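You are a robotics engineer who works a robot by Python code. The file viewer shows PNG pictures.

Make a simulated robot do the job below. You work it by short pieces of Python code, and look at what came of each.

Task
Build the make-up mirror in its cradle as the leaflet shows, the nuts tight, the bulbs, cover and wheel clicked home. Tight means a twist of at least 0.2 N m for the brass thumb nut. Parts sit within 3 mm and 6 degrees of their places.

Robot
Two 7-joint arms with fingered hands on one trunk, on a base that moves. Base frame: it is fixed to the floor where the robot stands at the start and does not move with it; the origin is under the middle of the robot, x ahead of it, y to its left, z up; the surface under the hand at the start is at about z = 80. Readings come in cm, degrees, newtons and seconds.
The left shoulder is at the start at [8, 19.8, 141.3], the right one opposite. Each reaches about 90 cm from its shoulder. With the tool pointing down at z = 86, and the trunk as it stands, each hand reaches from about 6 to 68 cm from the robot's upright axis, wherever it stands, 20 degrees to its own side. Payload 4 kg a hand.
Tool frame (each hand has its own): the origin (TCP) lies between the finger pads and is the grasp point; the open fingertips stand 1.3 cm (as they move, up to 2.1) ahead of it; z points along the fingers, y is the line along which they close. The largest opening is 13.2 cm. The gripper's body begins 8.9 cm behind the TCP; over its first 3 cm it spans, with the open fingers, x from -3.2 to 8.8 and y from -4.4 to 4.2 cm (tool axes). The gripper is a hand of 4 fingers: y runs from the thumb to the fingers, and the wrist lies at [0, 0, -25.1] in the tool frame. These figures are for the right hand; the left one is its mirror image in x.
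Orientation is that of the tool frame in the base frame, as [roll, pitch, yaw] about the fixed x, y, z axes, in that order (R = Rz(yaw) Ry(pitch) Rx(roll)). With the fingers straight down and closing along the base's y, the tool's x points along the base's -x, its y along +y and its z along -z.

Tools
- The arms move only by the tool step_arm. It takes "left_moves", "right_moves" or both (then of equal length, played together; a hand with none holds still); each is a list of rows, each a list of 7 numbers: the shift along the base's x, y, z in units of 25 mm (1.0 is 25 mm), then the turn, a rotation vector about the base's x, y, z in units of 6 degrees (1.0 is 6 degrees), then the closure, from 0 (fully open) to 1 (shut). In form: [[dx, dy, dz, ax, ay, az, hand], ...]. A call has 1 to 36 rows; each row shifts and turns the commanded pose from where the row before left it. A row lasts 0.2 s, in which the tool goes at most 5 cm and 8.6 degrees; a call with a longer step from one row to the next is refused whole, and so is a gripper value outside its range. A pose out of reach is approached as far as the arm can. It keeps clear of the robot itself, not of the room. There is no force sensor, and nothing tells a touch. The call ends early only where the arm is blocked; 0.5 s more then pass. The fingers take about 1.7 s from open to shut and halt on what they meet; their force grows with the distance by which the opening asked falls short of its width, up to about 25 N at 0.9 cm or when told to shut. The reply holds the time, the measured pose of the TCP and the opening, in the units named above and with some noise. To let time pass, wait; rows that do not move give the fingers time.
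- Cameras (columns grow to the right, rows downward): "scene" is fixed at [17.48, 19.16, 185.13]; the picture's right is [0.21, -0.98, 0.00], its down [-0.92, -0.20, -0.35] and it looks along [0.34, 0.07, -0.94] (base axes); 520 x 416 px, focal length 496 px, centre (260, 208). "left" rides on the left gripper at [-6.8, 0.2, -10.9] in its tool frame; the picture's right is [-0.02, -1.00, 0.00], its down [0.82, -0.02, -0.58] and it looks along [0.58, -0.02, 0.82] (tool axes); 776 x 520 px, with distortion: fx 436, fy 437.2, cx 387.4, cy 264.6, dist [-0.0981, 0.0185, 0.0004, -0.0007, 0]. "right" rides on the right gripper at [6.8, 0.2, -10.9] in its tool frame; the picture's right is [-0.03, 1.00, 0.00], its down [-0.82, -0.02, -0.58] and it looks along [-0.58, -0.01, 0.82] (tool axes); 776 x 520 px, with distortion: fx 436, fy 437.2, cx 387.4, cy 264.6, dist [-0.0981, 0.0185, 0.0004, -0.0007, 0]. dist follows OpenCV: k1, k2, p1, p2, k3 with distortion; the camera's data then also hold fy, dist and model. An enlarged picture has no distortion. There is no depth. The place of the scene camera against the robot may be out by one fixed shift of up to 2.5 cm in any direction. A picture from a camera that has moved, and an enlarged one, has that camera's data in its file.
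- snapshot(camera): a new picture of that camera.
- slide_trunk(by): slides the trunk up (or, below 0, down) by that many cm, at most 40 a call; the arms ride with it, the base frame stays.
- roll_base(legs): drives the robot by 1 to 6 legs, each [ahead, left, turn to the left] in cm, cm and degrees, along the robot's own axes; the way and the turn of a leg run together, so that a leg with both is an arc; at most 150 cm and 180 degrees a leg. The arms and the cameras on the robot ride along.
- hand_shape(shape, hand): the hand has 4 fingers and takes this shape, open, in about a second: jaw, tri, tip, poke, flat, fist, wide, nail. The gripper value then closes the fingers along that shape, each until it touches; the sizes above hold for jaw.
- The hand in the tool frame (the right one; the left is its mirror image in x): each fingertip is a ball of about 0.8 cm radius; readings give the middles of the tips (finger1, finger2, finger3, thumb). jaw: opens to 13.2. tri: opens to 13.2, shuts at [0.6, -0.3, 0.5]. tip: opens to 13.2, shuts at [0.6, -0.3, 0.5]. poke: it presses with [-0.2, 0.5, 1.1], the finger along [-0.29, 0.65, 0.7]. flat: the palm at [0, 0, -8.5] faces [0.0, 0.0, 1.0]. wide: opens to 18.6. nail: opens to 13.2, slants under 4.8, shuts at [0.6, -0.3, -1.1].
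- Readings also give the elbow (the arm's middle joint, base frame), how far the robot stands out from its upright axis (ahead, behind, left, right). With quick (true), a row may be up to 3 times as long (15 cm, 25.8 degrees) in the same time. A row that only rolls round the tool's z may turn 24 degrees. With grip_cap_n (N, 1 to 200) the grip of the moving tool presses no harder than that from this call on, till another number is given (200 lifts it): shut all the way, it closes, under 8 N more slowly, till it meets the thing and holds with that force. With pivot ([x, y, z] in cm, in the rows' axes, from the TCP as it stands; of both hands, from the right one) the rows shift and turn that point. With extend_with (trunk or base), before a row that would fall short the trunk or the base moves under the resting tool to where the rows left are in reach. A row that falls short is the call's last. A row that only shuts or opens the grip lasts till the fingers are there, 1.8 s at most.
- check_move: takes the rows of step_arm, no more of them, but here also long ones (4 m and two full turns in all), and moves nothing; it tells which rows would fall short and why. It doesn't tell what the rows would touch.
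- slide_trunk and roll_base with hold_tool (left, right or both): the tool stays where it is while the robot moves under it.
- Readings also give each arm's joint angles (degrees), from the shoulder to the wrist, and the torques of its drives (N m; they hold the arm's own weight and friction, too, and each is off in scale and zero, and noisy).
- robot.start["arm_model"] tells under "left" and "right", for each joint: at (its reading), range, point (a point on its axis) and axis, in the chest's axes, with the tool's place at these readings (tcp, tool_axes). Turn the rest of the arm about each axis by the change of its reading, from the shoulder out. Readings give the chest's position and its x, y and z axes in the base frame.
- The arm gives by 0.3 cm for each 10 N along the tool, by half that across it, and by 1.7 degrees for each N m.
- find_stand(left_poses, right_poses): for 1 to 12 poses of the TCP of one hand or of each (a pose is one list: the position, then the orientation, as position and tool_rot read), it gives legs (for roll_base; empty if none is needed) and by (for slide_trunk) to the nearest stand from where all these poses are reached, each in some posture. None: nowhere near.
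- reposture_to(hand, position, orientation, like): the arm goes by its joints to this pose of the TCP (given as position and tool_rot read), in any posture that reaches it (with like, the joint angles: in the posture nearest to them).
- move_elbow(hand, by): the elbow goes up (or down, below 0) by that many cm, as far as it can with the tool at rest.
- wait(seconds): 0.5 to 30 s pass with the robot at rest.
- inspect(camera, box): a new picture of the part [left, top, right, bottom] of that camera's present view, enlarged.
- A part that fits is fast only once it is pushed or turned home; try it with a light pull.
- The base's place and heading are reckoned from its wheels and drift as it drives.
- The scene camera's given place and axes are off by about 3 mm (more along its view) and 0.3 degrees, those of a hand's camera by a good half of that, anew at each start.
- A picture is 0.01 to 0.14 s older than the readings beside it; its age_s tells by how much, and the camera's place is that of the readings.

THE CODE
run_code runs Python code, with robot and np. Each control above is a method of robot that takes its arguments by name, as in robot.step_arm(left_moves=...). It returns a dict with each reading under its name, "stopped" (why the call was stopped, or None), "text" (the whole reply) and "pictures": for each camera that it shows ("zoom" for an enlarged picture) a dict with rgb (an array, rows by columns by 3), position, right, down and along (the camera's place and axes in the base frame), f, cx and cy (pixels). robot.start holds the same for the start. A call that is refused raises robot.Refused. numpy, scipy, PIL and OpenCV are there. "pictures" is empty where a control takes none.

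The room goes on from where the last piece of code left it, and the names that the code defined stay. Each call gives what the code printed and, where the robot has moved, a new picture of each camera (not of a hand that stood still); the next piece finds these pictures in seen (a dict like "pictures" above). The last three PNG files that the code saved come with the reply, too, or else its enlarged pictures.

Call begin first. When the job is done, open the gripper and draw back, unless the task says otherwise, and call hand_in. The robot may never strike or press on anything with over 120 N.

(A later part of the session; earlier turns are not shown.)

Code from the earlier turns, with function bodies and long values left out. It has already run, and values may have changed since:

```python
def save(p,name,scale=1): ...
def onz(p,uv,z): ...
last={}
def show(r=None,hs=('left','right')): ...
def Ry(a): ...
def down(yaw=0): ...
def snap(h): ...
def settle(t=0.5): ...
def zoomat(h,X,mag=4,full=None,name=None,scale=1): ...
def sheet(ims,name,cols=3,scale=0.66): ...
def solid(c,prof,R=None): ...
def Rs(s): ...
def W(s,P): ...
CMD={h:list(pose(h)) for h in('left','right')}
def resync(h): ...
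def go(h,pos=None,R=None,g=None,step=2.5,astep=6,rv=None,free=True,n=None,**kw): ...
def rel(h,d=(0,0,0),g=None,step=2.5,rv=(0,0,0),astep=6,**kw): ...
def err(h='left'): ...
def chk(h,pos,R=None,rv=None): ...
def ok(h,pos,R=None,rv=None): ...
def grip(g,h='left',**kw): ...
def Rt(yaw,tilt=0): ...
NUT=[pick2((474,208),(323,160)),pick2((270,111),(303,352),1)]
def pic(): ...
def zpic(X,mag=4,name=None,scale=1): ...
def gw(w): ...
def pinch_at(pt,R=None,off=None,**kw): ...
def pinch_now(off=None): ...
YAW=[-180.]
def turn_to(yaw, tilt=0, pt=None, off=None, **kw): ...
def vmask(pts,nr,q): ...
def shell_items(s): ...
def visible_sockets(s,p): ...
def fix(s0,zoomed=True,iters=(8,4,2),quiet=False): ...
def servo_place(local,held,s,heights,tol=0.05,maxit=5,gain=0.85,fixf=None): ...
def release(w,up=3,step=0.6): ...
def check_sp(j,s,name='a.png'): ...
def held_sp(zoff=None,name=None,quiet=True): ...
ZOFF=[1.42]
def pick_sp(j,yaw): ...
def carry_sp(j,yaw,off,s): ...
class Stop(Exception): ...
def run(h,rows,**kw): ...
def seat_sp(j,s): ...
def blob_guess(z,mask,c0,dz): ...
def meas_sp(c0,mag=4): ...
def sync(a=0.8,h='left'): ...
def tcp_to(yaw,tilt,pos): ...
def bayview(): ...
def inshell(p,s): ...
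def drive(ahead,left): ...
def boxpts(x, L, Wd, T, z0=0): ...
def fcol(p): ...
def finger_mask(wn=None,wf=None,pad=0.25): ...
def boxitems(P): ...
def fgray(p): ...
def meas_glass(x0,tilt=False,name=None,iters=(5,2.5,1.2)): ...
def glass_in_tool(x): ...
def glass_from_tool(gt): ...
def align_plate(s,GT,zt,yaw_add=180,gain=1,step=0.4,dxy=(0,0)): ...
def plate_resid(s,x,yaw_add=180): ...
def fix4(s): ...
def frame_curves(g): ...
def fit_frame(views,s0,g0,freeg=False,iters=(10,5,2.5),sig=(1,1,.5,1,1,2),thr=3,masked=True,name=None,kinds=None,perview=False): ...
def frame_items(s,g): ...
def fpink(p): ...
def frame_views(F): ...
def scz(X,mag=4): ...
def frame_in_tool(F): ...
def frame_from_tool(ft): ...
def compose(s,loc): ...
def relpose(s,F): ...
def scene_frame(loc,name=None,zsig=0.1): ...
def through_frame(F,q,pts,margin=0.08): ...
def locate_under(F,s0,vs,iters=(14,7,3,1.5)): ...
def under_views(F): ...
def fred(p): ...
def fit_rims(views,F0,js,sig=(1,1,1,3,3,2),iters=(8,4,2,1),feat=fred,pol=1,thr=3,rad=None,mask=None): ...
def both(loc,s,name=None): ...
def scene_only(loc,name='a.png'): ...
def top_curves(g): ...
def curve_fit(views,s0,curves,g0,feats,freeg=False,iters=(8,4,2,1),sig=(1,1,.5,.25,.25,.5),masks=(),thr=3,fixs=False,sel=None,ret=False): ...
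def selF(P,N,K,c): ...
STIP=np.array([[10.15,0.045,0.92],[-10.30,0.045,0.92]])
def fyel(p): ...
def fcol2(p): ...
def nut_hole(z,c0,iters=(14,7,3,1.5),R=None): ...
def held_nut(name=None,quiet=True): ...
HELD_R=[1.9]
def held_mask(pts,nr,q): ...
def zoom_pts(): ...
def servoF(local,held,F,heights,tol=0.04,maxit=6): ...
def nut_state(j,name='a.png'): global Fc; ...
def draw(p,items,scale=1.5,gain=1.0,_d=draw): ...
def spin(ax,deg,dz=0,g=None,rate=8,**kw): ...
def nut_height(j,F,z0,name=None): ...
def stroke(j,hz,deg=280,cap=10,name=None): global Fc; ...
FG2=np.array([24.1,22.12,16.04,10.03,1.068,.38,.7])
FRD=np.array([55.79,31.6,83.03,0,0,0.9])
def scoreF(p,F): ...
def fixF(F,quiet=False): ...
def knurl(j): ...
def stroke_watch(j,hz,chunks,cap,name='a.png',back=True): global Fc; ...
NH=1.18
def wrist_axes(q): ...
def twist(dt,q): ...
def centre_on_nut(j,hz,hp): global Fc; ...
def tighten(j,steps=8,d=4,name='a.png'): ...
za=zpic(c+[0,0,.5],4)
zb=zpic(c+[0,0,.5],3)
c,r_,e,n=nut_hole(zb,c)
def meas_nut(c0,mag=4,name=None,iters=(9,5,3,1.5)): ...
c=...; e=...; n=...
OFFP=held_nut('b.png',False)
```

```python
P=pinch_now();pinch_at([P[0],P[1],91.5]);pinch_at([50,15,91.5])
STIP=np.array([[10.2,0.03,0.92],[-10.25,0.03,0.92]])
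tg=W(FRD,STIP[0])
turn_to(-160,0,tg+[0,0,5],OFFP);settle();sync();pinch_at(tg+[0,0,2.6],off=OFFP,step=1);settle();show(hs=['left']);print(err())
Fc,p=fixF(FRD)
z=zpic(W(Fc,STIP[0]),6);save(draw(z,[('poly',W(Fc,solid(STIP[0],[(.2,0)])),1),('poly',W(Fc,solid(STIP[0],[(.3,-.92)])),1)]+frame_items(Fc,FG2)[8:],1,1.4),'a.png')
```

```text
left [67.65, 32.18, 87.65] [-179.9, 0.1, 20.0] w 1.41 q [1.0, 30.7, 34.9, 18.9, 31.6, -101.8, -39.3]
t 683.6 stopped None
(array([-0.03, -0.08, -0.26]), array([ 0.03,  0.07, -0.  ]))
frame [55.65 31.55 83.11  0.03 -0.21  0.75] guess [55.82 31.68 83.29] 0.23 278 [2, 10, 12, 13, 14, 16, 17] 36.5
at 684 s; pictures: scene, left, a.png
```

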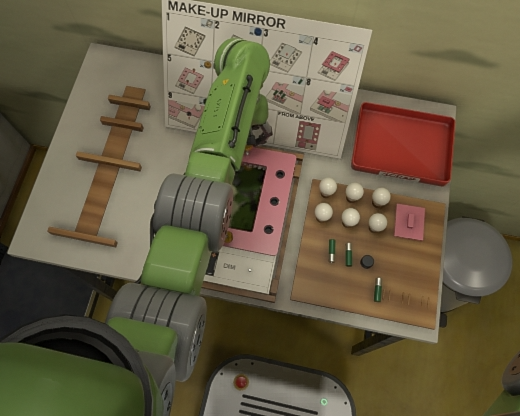

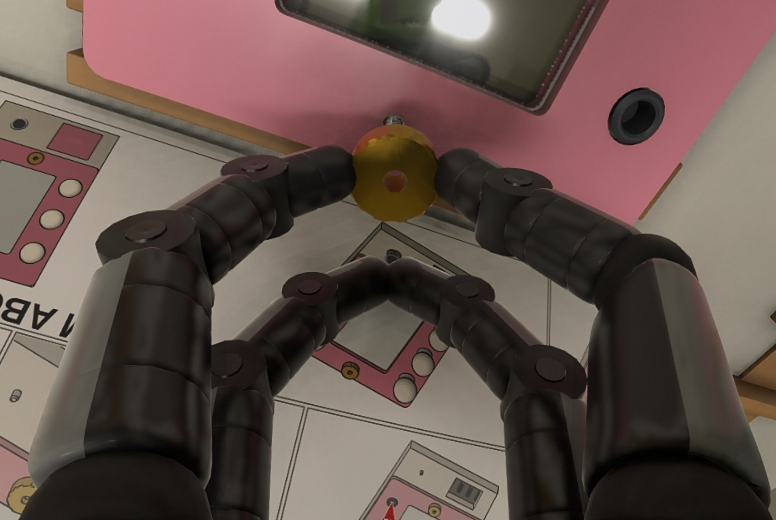

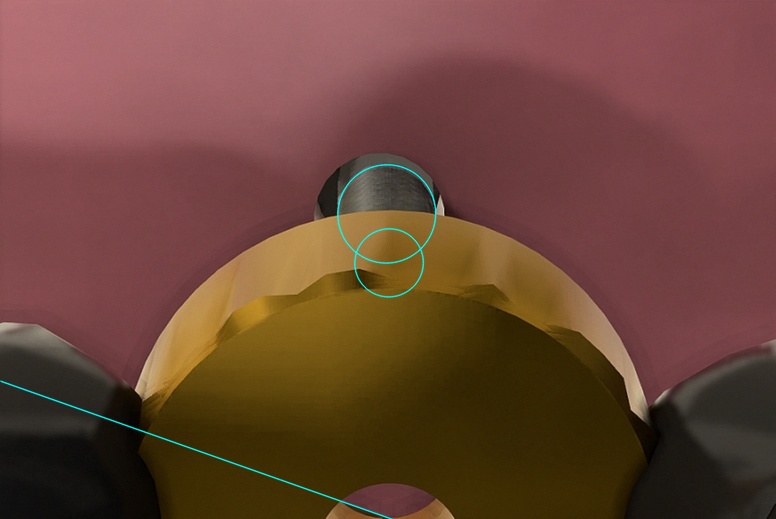

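```python
FRD=np.array([55.7,31.56,82.92,0,0,0.8])
Fc,OFFP=servoF(STIP[0],held_nut,Fc,(1.8,1.15),tol=0.05,maxit=5)
ims=[];off0=OFFP.copy()
for i in range(5):
    loc=(pinch_now(OFFP)-Fc[:3])@Rs(Fc)-[*STIP[0,:2],0]
    rel('left',[-0.6*loc[0],-0.6*loc[1],-0.3 if i==0 else -0.15],step=0.1);settle();OFFP,loc=nut_state(0,None);print(last['left_joint torques'])
    z=zpic(pinch_now(OFFP)+[0,0,.7],5);ims.append(draw(z,[('poly',W(Fc,solid(STIP[0],[(.2,0)])),1)],0.6,1.3))
    if np.abs(OFFP-off0).max()>0.07 or loc[2]<0.3: break
sheet(ims,'a.png',3,1)
```

```text
h 1.8 resid [-0.03  0.07 -0.09]
 h 1.15 resid [0.02 0.05 0.1 ]
 h 1.15 resid [-0.   -0.08 -0.05]
 h 1.15 resid [ 0.    0.08 -0.04]
 h 1.15 resid [-0.03  0.02 -0.03]
nut rel stud [-0.05 -0.08  0.9 ] off [-1.75 -0.01  1.36] tq7 -0.02 w 1.48 q [1.0, 32.6, 29.7, 18.5, 29.5, -97.0, -41.4]
[1.26, 19.35, 12.95, 5.0, -0.25, 0.08, -0.02]
nut rel stud [0.   0.   0.67] off [-1.75 -0.04  1.36] tq7 0.0 w 1.48 q [1.0, 33.2, 28.8, 18.4, 29.2, -96.4, -41.7]
[1.26, 19.23, 12.91, 4.86, -0.21, 0.06, 0.0]
nut rel stud [0.03 0.02 0.55] off [-1.75 -0.04  1.36] tq7 -0.03 w 1.48 q [1.1, 33.5, 28.4, 18.3, 29.1, -96.1, -41.9]
[1.33, 19.19, 12.85, 4.84, -0.27, 0.06, -0.03]
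nut rel stud [0.02 0.   0.37] off [-1.75 -0.06  1.36] tq7 -0.02 w 1.51 q [1.0, 33.6, 28.0, 18.3, 29.0, -95.7, -42.0]
[1.5, 18.99, 12.91, 4.67, -0.32, -0.11, -0.02]
nut rel stud [0.05 0.01 0.3 ] off [-1.69 -0.06  1.36] tq7 -0.03 w 1.51 q [1.1, 33.9, 27.7, 18.2, 28.9, -95.5, -42.1]
[1.45, 17.02, 11.21, 3.97, -0.34, -0.18, -0.03]
at 696 s; pictures: scene, left, a.png
```

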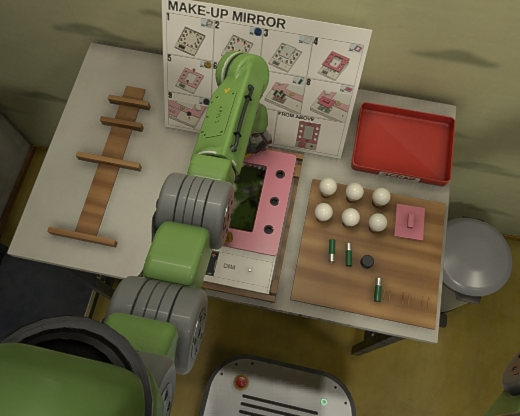

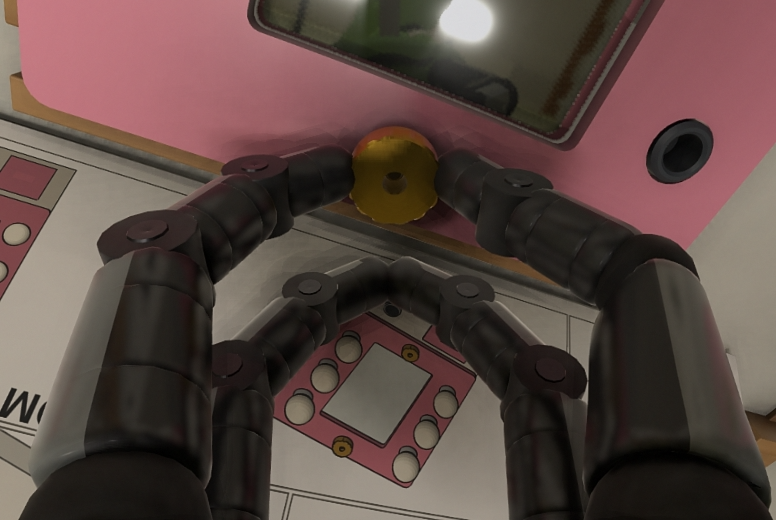

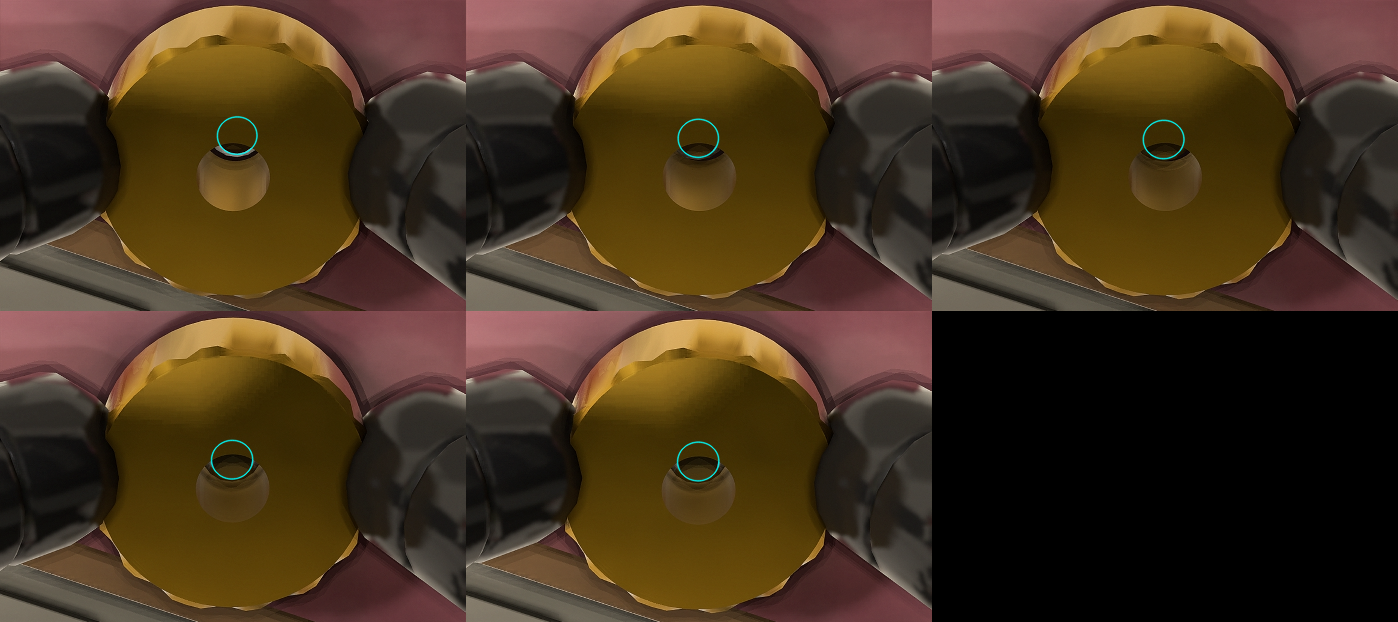

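```python
AX=W(Fc,STIP[0]);spin(AX,-110,-0.02);print(last['left_joint torques'],last['left_joint angles'])
grip(gw(3.9));spin(AX,280,0.05);settle();show(hs=['left']);print(err())
Fc,p=fixF(Fc);print(nut_height(0,Fc,0.33,'a.png')[:3],W(Fc,STIP[0])-pinch_now())
```

```text
[2.06, 15.1, 11.56, 4.27, -0.43, -0.36, -0.02] [-1.6, 26.6, 26.6, 33.0, 32.2, -103.9, -145.9]
left [63.94, 31.57, 84.41] [179.9, 0.1, -170.1] w 3.93 q [0.2, 17.1, 53.4, 11.2, 29.8, -97.8, 129.7]
t 709.0 stopped None
(array([-0.15, -0.07, -0.29]), array([ 0.15, -0.03, -0.1 ]))
frame [55.7  31.63 83.18 -0.31 -0.03  0.73] guess [55.85 31.63 83.21] 0.17 189 [2, 3, 4, 5, 11, 12, 13, 14, 15, 16, 17] 29.5
(np.float64(0.35), 1.54, 48) [-0.   -0.09 -0.09]
at 709 s; pictures: scene, left, a.png
```

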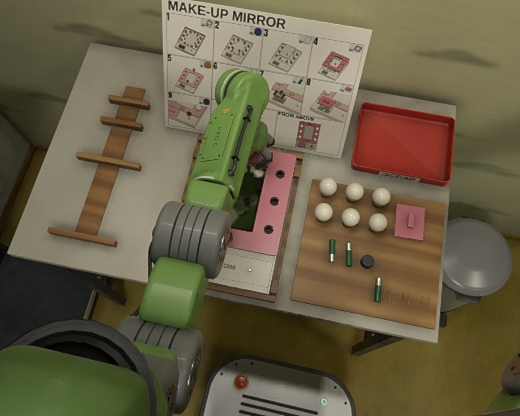

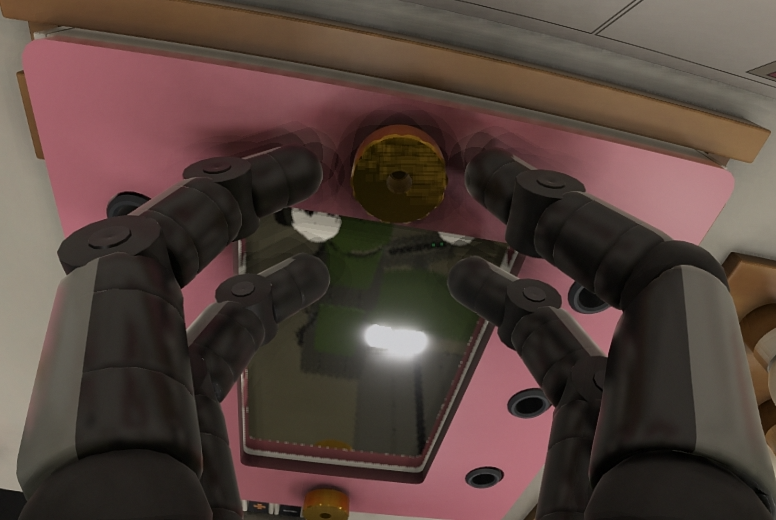

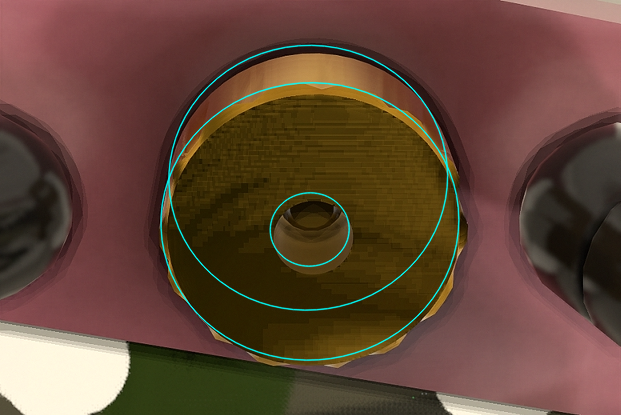

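```python
def run_down(j,hz,nmax=4):
    global Fc
    for s_ in range(nmax):
        ax=centre_on_nut(j,hz,0.8 if hz>0.08 else 0.84);y0=YAW[0]
        grip(1.0,grip_cap_n=10);settle(0.8);log=[];hit=False
        for k in range(7):
            spin(ax,-40,-40/3600.);t=np.array(last['left_joint torques']);w=twist(t-np.array([0,0,0,0,-.2,.05,-.03]),last['left_joint angles']);log.append((round(float(np.hypot(*w[:2])),1),round(float(w[2]),2)))
            hz-=40/3600.
            if log[-1][0]>9 or (len(log)>1 and log[-1][1]<-0.1 and log[-2][1]<-0.1): hit=True;break
        print('stroke',s_,log)
        grip(gw(4.0));spin(ax,y0-YAW[0],0);settle()
        Fc,p=fixF(Fc,quiet=True);h=nut_height(j,Fc,max(hz,0),'a.png');print('h est',round(hz,2),'meas',h[:3])
        if hit: break
    return hz
hz=run_down(0,0.33,3)
```

```text
centre resid(tool) [ 0.02 -0.11 -0.12] hole-vs-model [-0.   -0.02  0.  ]
centre resid(tool) [0.04 0.07 0.01] hole-vs-model [-0.   -0.02  0.  ]
stroke 0 [(0.8, 0.02), (0.4, 0.04), (0.3, 0.03), (0.8, 0.04), (1.3, 0.0), (1.1, 0.03), (1.5, -0.02)]
h est 0.25 meas (np.float64(0.273), 1.08, 48)
centre resid(tool) [ 0.02 -0.02  0.16] hole-vs-model [-0.01 -0.02  0.  ]
centre resid(tool) [0.03 0.06 0.08] hole-vs-model [-0.   -0.02  0.  ]
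centre resid(tool) [-0.06  0.04  0.  ] hole-vs-model [-0.01 -0.02  0.  ]
centre resid(tool) [-0.06  0.04  0.  ] hole-vs-model [-0.01 -0.03  0.  ]
stroke 1 [(0.6, -0.02), (2.1, 0.05), (1.5, 0.03), (2.1, 0.04), (2.0, 0.05), (2.0, -0.03), (1.2, 0.04)]
h est 0.17 meas (np.float64(0.228), 1.65, 44)
centre resid(tool) [ 0.09 -0.19 -0.03] hole-vs-model [-0.01 -0.03  0.  ]
centre resid(tool) [-0.08  0.1  -0.01] hole-vs-model [-0.01 -0.02  0.  ]
centre resid(tool) [-0.09  0.1  -0.01] hole-vs-model [-0.01 -0.02  0.  ]
centre resid(tool) [0.02 0.03 0.04] hole-vs-model [-0.   -0.02  0.  ]
stroke 2 [(1.1, -0.03), (0.8, -0.03), (1.0, 0.06), (1.6, 0.03), (0.6, -0.02), (1.5, -0.01), (1.5, 0.01)]
h est 0.1 meas (np.float64(0.115), 1.51, 45)
at 783 s; pictures: scene, a.png
```

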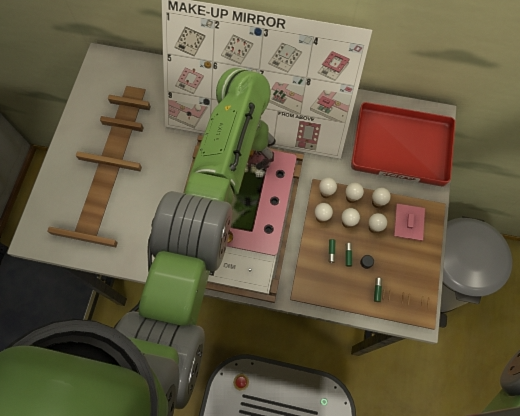

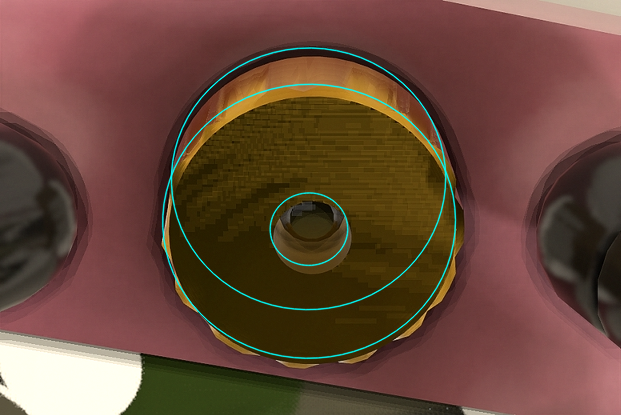

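```python
hz=run_down(0,0.11,3)
```

```text
centre resid(tool) [0.01 0.   0.11] hole-vs-model [-0.   -0.02  0.  ]
centre resid(tool) [ 0.01 -0.02 -0.02] hole-vs-model [ 0.   -0.02  0.  ]
stroke 0 [(0.3, -0.02), (0.5, 0.02), (0.0, -0.05), (1.0, -0.03), (0.2, -0.04), (0.5, 0.01), (2.3, -0.02)]
h est 0.03 meas (np.float64(0.044), 1.38, 45)
centre resid(tool) [ 0.02 -0.06  0.11] hole-vs-model [ 0.   -0.02  0.  ]
centre resid(tool) [-0.02 -0.03 -0.01] hole-vs-model [-0.   -0.03  0.  ]
stroke 1 [(1.5, -0.03), (1.5, 0.01), (1.7, 0.04), (0.2, -0.06), (0.6, 0.05), (1.4, -0.07), (0.8, -0.03)]
h est -0.05 meas (np.float64(0.051), 1.51, 30)
centre resid(tool) [0.07 0.   0.01] hole-vs-model [-0.01 -0.04  0.  ]
centre resid(tool) [-0.   -0.02  0.01] hole-vs-model [-0.02 -0.05  0.  ]
stroke 2 [(2.5, -0.09), (1.7, -0.07), (0.6, -0.25), (14.8, 0.03)]
h est -0.09 meas (np.float64(-0.132), 1.14, 37)
at 845 s; pictures: scene, a.png
```

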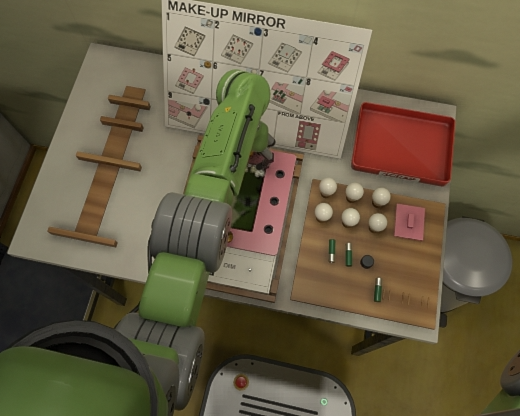

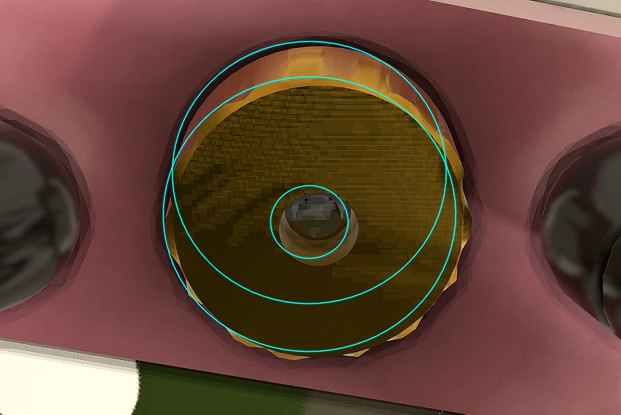

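```python
STIP[0,1]=-0.03
tighten(0,steps=8)
```

```text
centre resid(tool) [-0.09  0.01 -0.03] hole-vs-model [0.09 0.01 0.  ]
centre resid(tool) [ 0.02 -0.01 -0.  ] hole-vs-model [0.09 0.01 0.  ]
base [ 0.98 15.81 12.14  4.44 -0.16  0.17 -0.03]
centre resid(tool) [-0.03  0.08 -0.  ] hole-vs-model [0.08 0.01 0.  ]
centre resid(tool) [ 0.01 -0.02 -0.01] hole-vs-model [0.09 0.01 0.  ]
grip [0.25 1.61 0.05] [[-1.77, 1.95, 0.47], [1.79, 0.75, 0.55], [1.8, -0.84, 0.48], [-1.74, -1.87, 0.53]]
-4 Fx,Fy,T [0.8  2.36 0.05] tq7 0.06
-8 Fx,Fy,T [-0.27  0.36 -0.08] tq7 -0.1
-12 Fx,Fy,T [-0.57  1.21 -0.02] tq7 -0.03
-16 Fx,Fy,T [ 0.72  1.27 -0.12] tq7 -0.13
-20 Fx,Fy,T [ 0.57  0.54 -0.2 ] tq7 -0.22
-24 Fx,Fy,T [-0.01  0.86 -0.22] tq7 -0.23
-28 Fx,Fy,T [-0.05  0.49 -0.24] tq7 -0.26
-32 Fx,Fy,T [-0.69  1.9  -0.23] tq7 -0.22
at 860 s; pictures: scene, left, a.png
```

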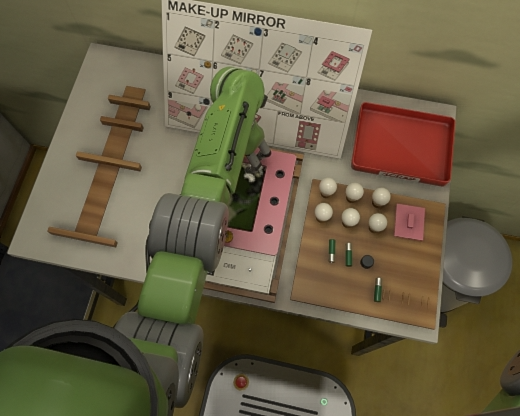

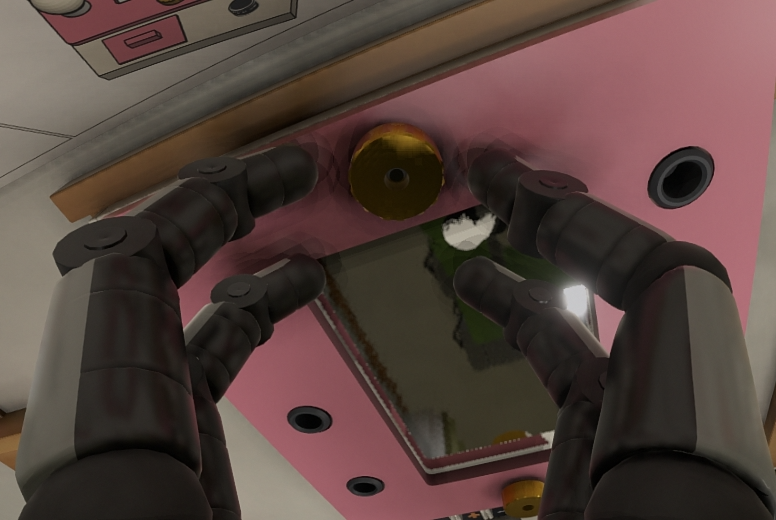

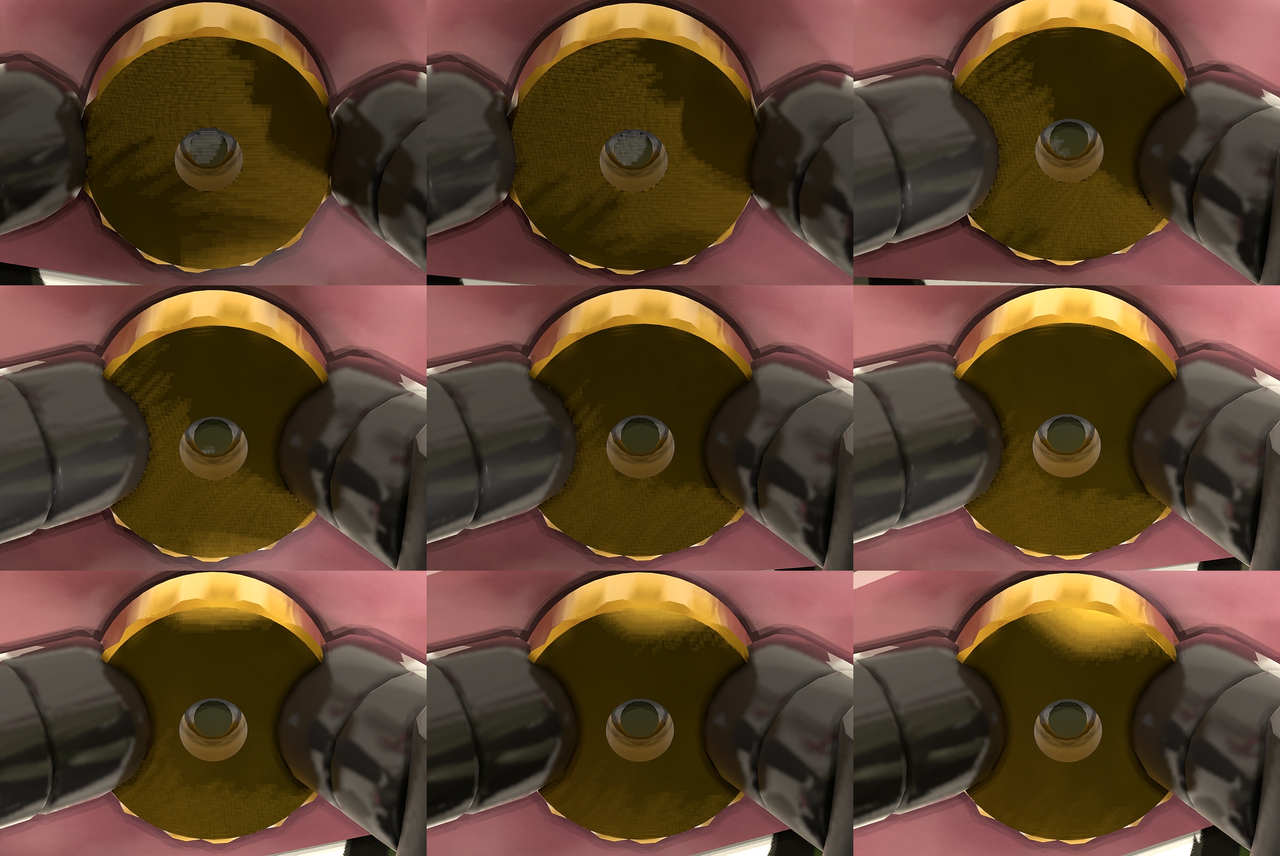

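```python
def tighten(j,steps=8,d=4,name='a.png',hp=0.76,goal=0.35):
    ax=centre_on_nut(j,0,hp)
    base=[]
    for k in range(4): spin(ax,-3);base.append(last['left_joint torques'])
    spin(ax,12);settle();base=np.mean(base,0);print('base',base)
    ax=centre_on_nut(j,0,hp)
    grip(1.0,grip_cap_n=200);settle(2.5);ims=[knurl(j)];print('grip',twist(np.array(last['left_joint torques'])-base,last['left_joint angles']),last['left_fingertips'],last['left_joint torques']);T=[]
    for k in range(steps):
        spin(ax,-d);w=twist(np.array(last['left_joint torques'])-base,last['left_joint angles']);print(-(k+1)*d,'Fx,Fy,T',w,'tq',last['left_joint torques']);ims.append(knurl(j));T.append(-w[2])
        if np.hypot(w[0],w[1])>9: print('side load, stop');break
        if len(T)>2 and np.mean(T[-3:])>goal: break
    grip(gw(4.2));settle()
    sheet([np.clip(i*1.4,0,255).astype(np.uint8) for i in ims],name,4,0.5)
tighten(0,steps=11,d=6)
```

```text
centre resid(tool) [-0.01 -0.04  0.05] hole-vs-model [0.06 0.04 0.  ]
base [ 1.23 16.2  12.26  4.45 -0.14  0.13 -0.04]
centre resid(tool) [-0.1  -0.05  0.06] hole-vs-model [0.06 0.05 0.  ]
centre resid(tool) [0.11 0.02 0.05] hole-vs-model [0.06 0.06 0.  ]
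centre resid(tool) [0.05 0.06 0.04] hole-vs-model [0.06 0.06 0.  ]
grip [-1.3   4.13 -0.04] [[-1.82, 1.54, 0.59], [1.79, 0.68, 0.57], [1.8, 0.22, 0.03], [-1.9, -1.13, 0.74]] [3.01, 15.13, 11.55, 4.24, -0.96, 0.35, 0.0]
-6 Fx,Fy,T [-0.4   3.51 -0.03] tq [2.28, 15.64, 11.48, 4.18, -0.86, 0.24, 0.0]
-12 Fx,Fy,T [-0.77  4.88 -0.04] tq [2.94, 15.68, 11.43, 4.25, -1.02, 0.45, 0.01]
-18 Fx,Fy,T [-0.43  4.38 -0.03] tq [2.95, 16.11, 11.82, 4.32, -0.88, 0.47, 0.02]
-24 Fx,Fy,T [-0.34  4.69 -0.02] tq [2.69, 16.8, 12.32, 4.98, -0.86, 0.57, 0.03]
-30 Fx,Fy,T [-0.67  3.34 -0.02] tq [1.95, 16.62, 11.84, 4.7, -0.49, 0.6, 0.01]
-36 Fx,Fy,T [-0.99  4.39 -0.04] tq [1.73, 17.1, 12.17, 5.06, -0.47, 0.84, 0.01]
-42 Fx,Fy,T [-0.77  4.32 -0.03] tq [1.37, 16.72, 11.67, 4.53, -0.4, 0.86, 0.01]
-48 Fx,Fy,T [-0.74  3.71 -0.06] tq [1.18, 16.44, 11.32, 4.58, -0.25, 0.81, -0.03]
-54 Fx,Fy,T [-0.87  4.33 -0.07] tq [1.03, 16.8, 11.81, 4.65, -0.15, 0.98, -0.03]
-60 Fx,Fy,T [-0.39  4.63 -0.04] tq [0.92, 17.06, 11.89, 4.91, -0.15, 1.04, 0.01]
-66 Fx,Fy,T [ 0.41  4.44 -0.15] tq [0.85, 16.59, 11.55, 4.74, -0.25, 0.91, -0.1]
at 878 s; pictures: scene, left, a.png
```

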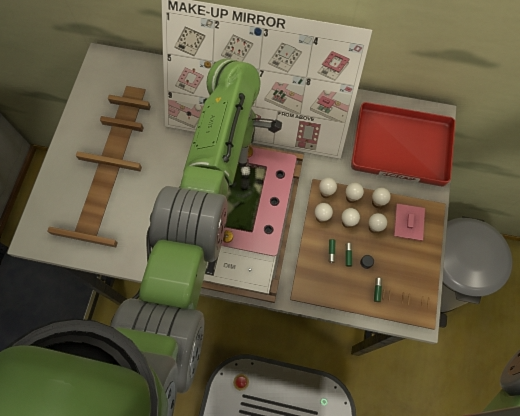

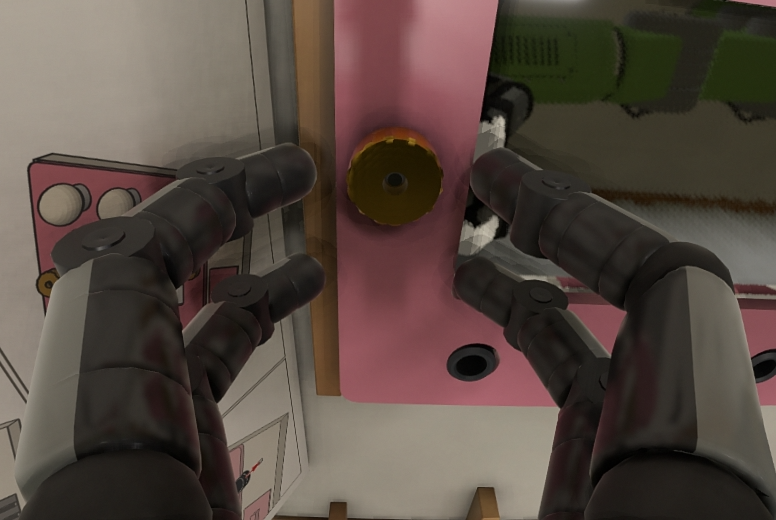

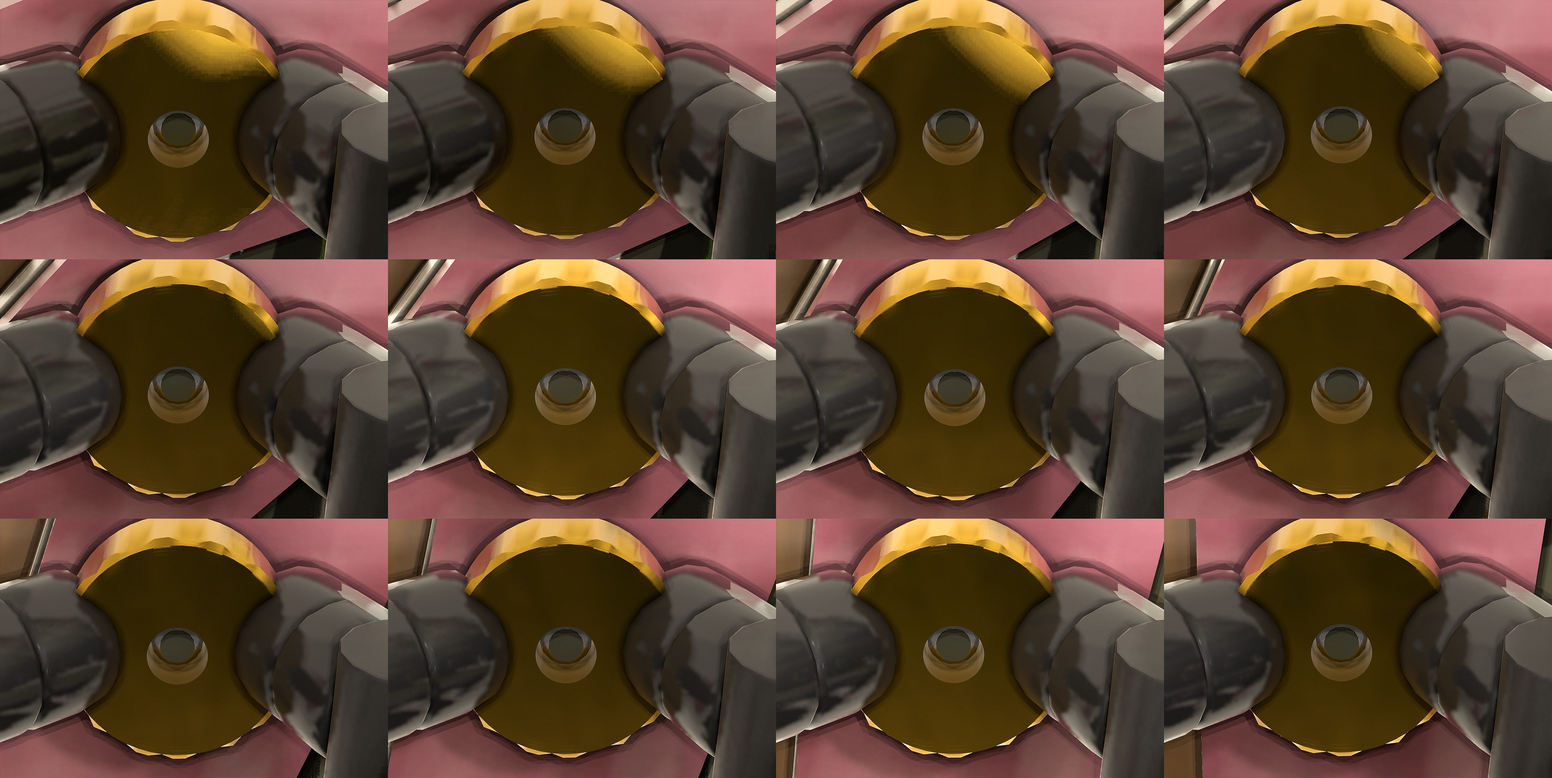

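```python
rel('left',[0,0,3],step=0.8);rel('left',[-4,3,4]);sync();grip(0)
tcp_to(-270,0,[62,42,92])
Rl=Rt(-270,42);ims=[]
if ok('left',[63,41,89],Rl):
    go('left',[63,41,89],Rl);settle();sync();show(hs=['left'])
    HELD_R[0]=0;Fc,p=fixF(FRD)
    for j in(0,1):
        z=zpic(W(Fc,[*STIP[j,:2],.6]),6)
        it=[('poly',W(Fc,solid([*STIP[j,:2],0],[pr])),1) for pr in[(1.27,0),(1.22,1.18),(.34,1.18)]]+frame_items(Fc,FG2)[8:]
        ims+=[np.clip(z['rgb']*1.5,0,255).astype(np.uint8),draw(z,it,1,1.5)]
    sheet(ims,'a.png',2,1)
```

```text
left [63.11, 41.35, 89.02] [179.8, -42.0, -89.9] w 13.22 q [27.7, 50.5, 7.4, 16.0, 75.9, -117.1, -172.0]
t 890.6 stopped None
frame [55.52 31.6  82.81  0.03 -0.04  0.62] guess [55.68 31.49 82.92] 0.2 566 [0, 1, 2, 3, 4, 5, 10, 11, 13, 14, 15, 16, 17] 27.0
at 891 s; pictures: scene, left, a.png
```

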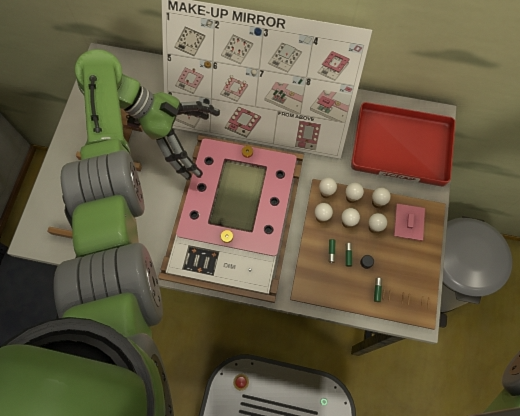

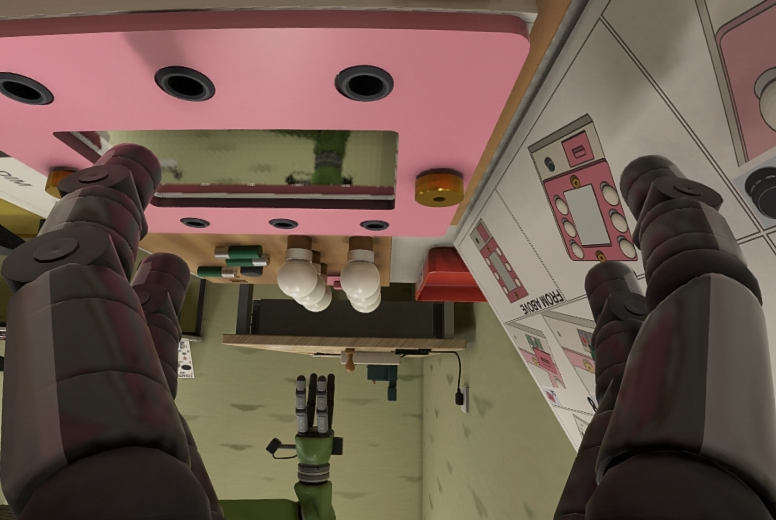

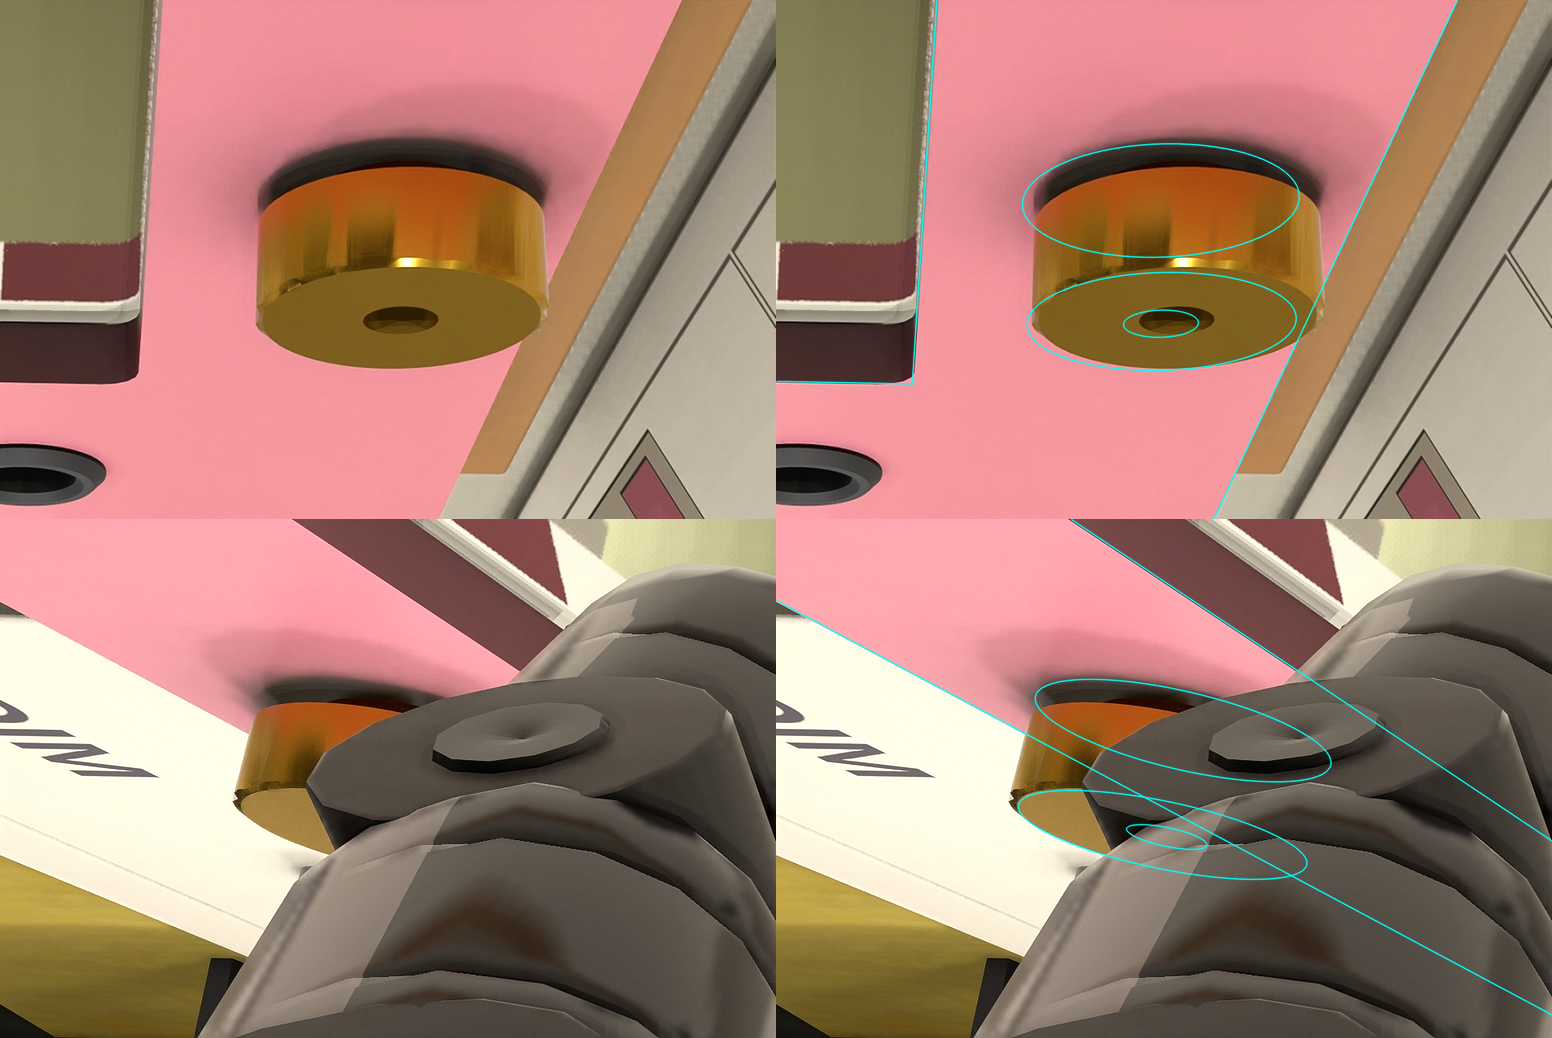

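```python
go('left',[61,42,92],Rt(-270));grip(gw(4.0));HELD_R[0]=1.9
resync('right');Rr=down(72)@Ry(-40)
print(Rr@np.array([-.58,0,.82]));print(chk('right',[54,-8,94],Rr))
go('right',[54,-8,94],Rr)
STIP[0]=[10.3,-0.02,0.92]
turn_to(-108,0,W(FRD,[*STIP[0,:2],5]));settle();sync();pinch_at(W(FRD,[*STIP[0,:2],1.7]),step=.8);settle();show()
Fc=FRD.copy();ax=centre_on_nut(0,0,0.8)
def rz(X,mag=6):
    p=snap('right');p['cam']='right';return zoomat('right',X,mag,p)
z=rz(W(FRD,[*STIP[0,:2],1.5]));save(z['rgb'][::-1,::-1],'a.png',1.5)
```

```text
[ 0.3   0.92 -0.26]
right hand would fall short: row 11 (row 11: joint 5 at its end (1 is at the shoulder); short by 1.2 cm and 4.0 degrees; another posture of the arm reaches the last pose; with extend_with the robot looks for a place from which the rows are in reach)
right fingertips at the last pose, as now bent (base frame): [[46.7, -6.7, 92.6], [47.6, -4.1, 94.9], [61.6, -8.7, 95.0], [60.8, -11.3, 92.6]]
OFF right [-0.15 -1.09  0.43] [-1.42  1.35 -3.87] ['right hand out of reach, approached as far as the arm can: row 14 (row 14: joint 5 at its end (1 is at the shoulder); short by 1.3 cm and 4.0 degrees)']
left [66.53, 33.36, 85.28] [-179.7, -0.1, 71.8] w 3.86 q [2.1, 27.2, 39.6, 16.8, 31.1, -100.9, 11.1]
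right [53.79, -9.08, 94.4] [178.5, 38.4, -112.7] w 13.2 q [23.2, 2.1, 19.7, 92.8, 164.9, 143.6, -41.2]
t 905.6 stopped None
centre resid(tool) [ 0.04 -0.09  0.94] hole-vs-model [0.   0.15 0.  ]
centre resid(tool) [-0.07  0.11  0.01] hole-vs-model [0.   0.17 0.  ]
centre resid(tool) [0.01 0.01 0.02] hole-vs-model [0.   0.16 0.  ]
at 908 s; pictures: scene, right, left, a.png
```

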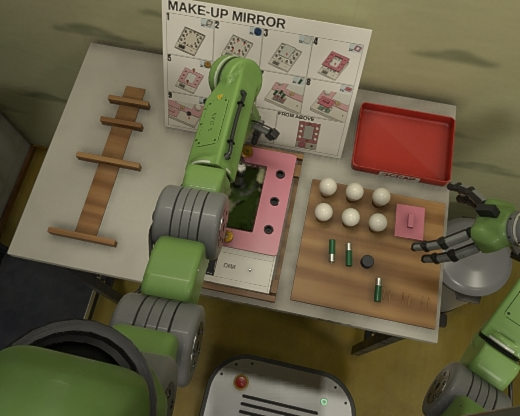

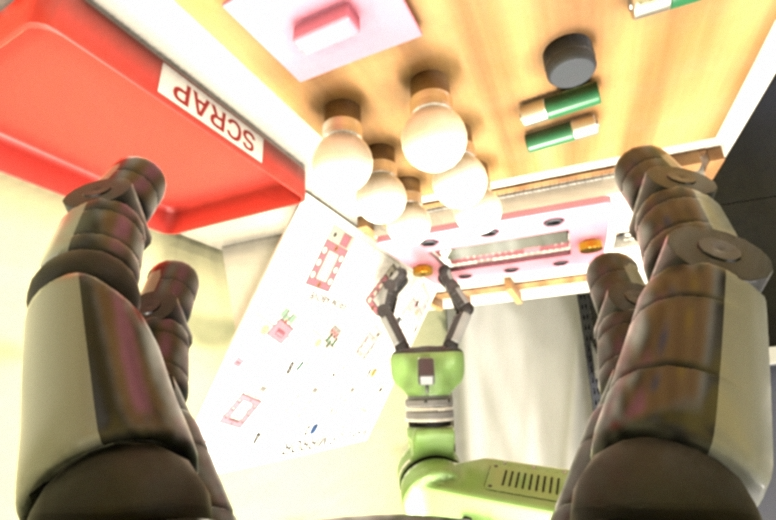

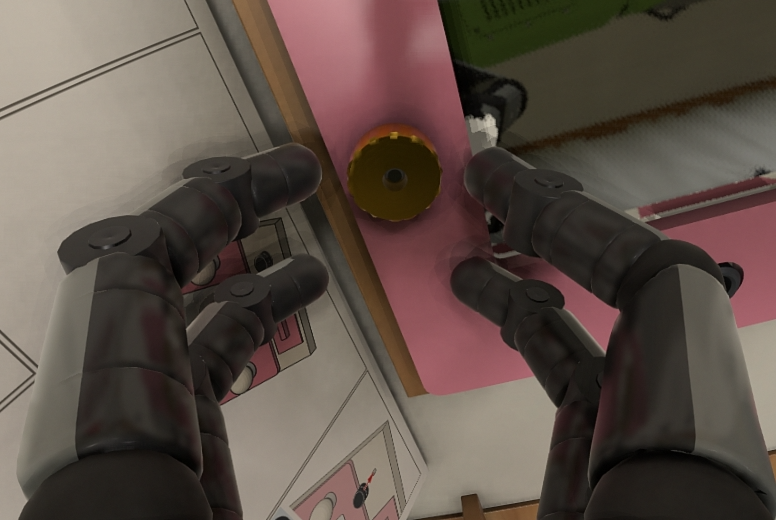

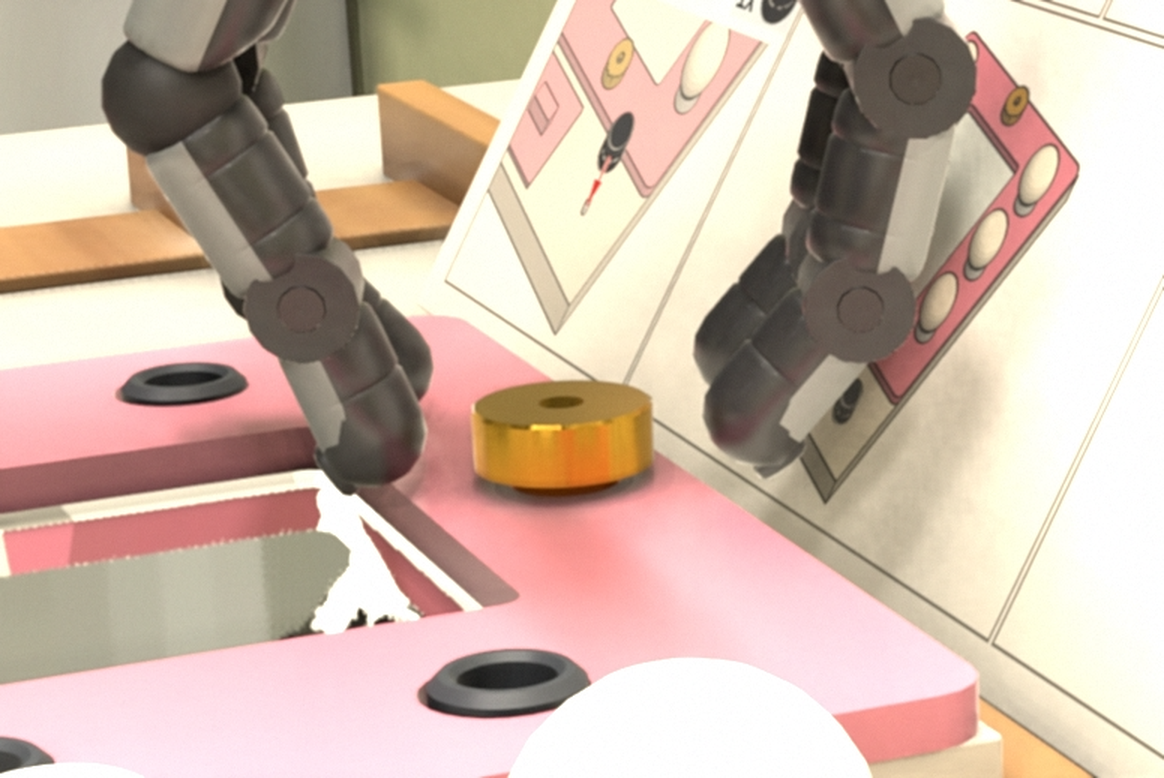

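```python
XN=W(FRD,[*STIP[0,:2],1.5])
def side(): return rz(XN)['rgb'][::-1,::-1][130:400,180:580]
ims=[]
grip(gw(2.4),grip_cap_n=200);settle(1);ims.append(side());print(last['left_fingertips'],last['left_grip_width'],last['left_joint torques'])
grip(gw(1.8));settle(1);ims.append(side());print(last['left_fingertips'],last['left_grip_width'],last['left_joint torques'])
grip(gw(1.2));settle(1);ims.append(side());print(last['left_fingertips'],last['left_grip_width'],last['left_joint torques'])
grip(1.0);settle(1);ims.append(side());print(last['left_fingertips'],last['left_grip_width'],last['left_joint torques'])
settle(2);ims.append(side());print(last['left_fingertips'],last['left_grip_width'],last['left_joint torques'])
sheet(ims,'a.png',3,1.3)
```

```text
[[-1.79, 2.07, 0.48], [1.81, 1.92, 0.4], [1.77, -1.9, 0.49], [-1.82, -2.03, 0.51]] 2.48 [1.19, 18.84, 13.35, 5.06, -0.18, 0.22, 0.04]
[[-1.77, 1.86, 0.44], [1.77, 1.11, 0.3], [1.78, -1.07, 0.31], [-1.85, -1.9, 0.54]] 1.96 [1.07, 18.98, 13.15, 5.04, -0.09, 0.31, 0.03]
[[-1.79, 1.8, 0.33], [1.8, 0.5, 0.08], [1.81, -0.62, 0.04], [-1.86, -1.76, 0.49]] 1.7 [1.4, 20.24, 13.56, 5.23, -0.11, 0.41, 0.16]
[[-1.78, 1.71, 0.33], [1.8, 0.5, 0.08], [1.8, -0.5, 0.16], [-1.86, -1.76, 0.49]] 1.72 [0.99, 19.75, 13.75, 5.41, 0.0, 0.47, 0.15]
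[[-1.78, 1.71, 0.33], [1.8, 0.5, 0.08], [1.8, -0.5, 0.16], [-1.86, -1.76, 0.49]] 1.72 [1.03, 19.64, 13.81, 5.56, -0.02, 0.45, 0.14]
at 918 s; pictures: scene, left, a.png
```

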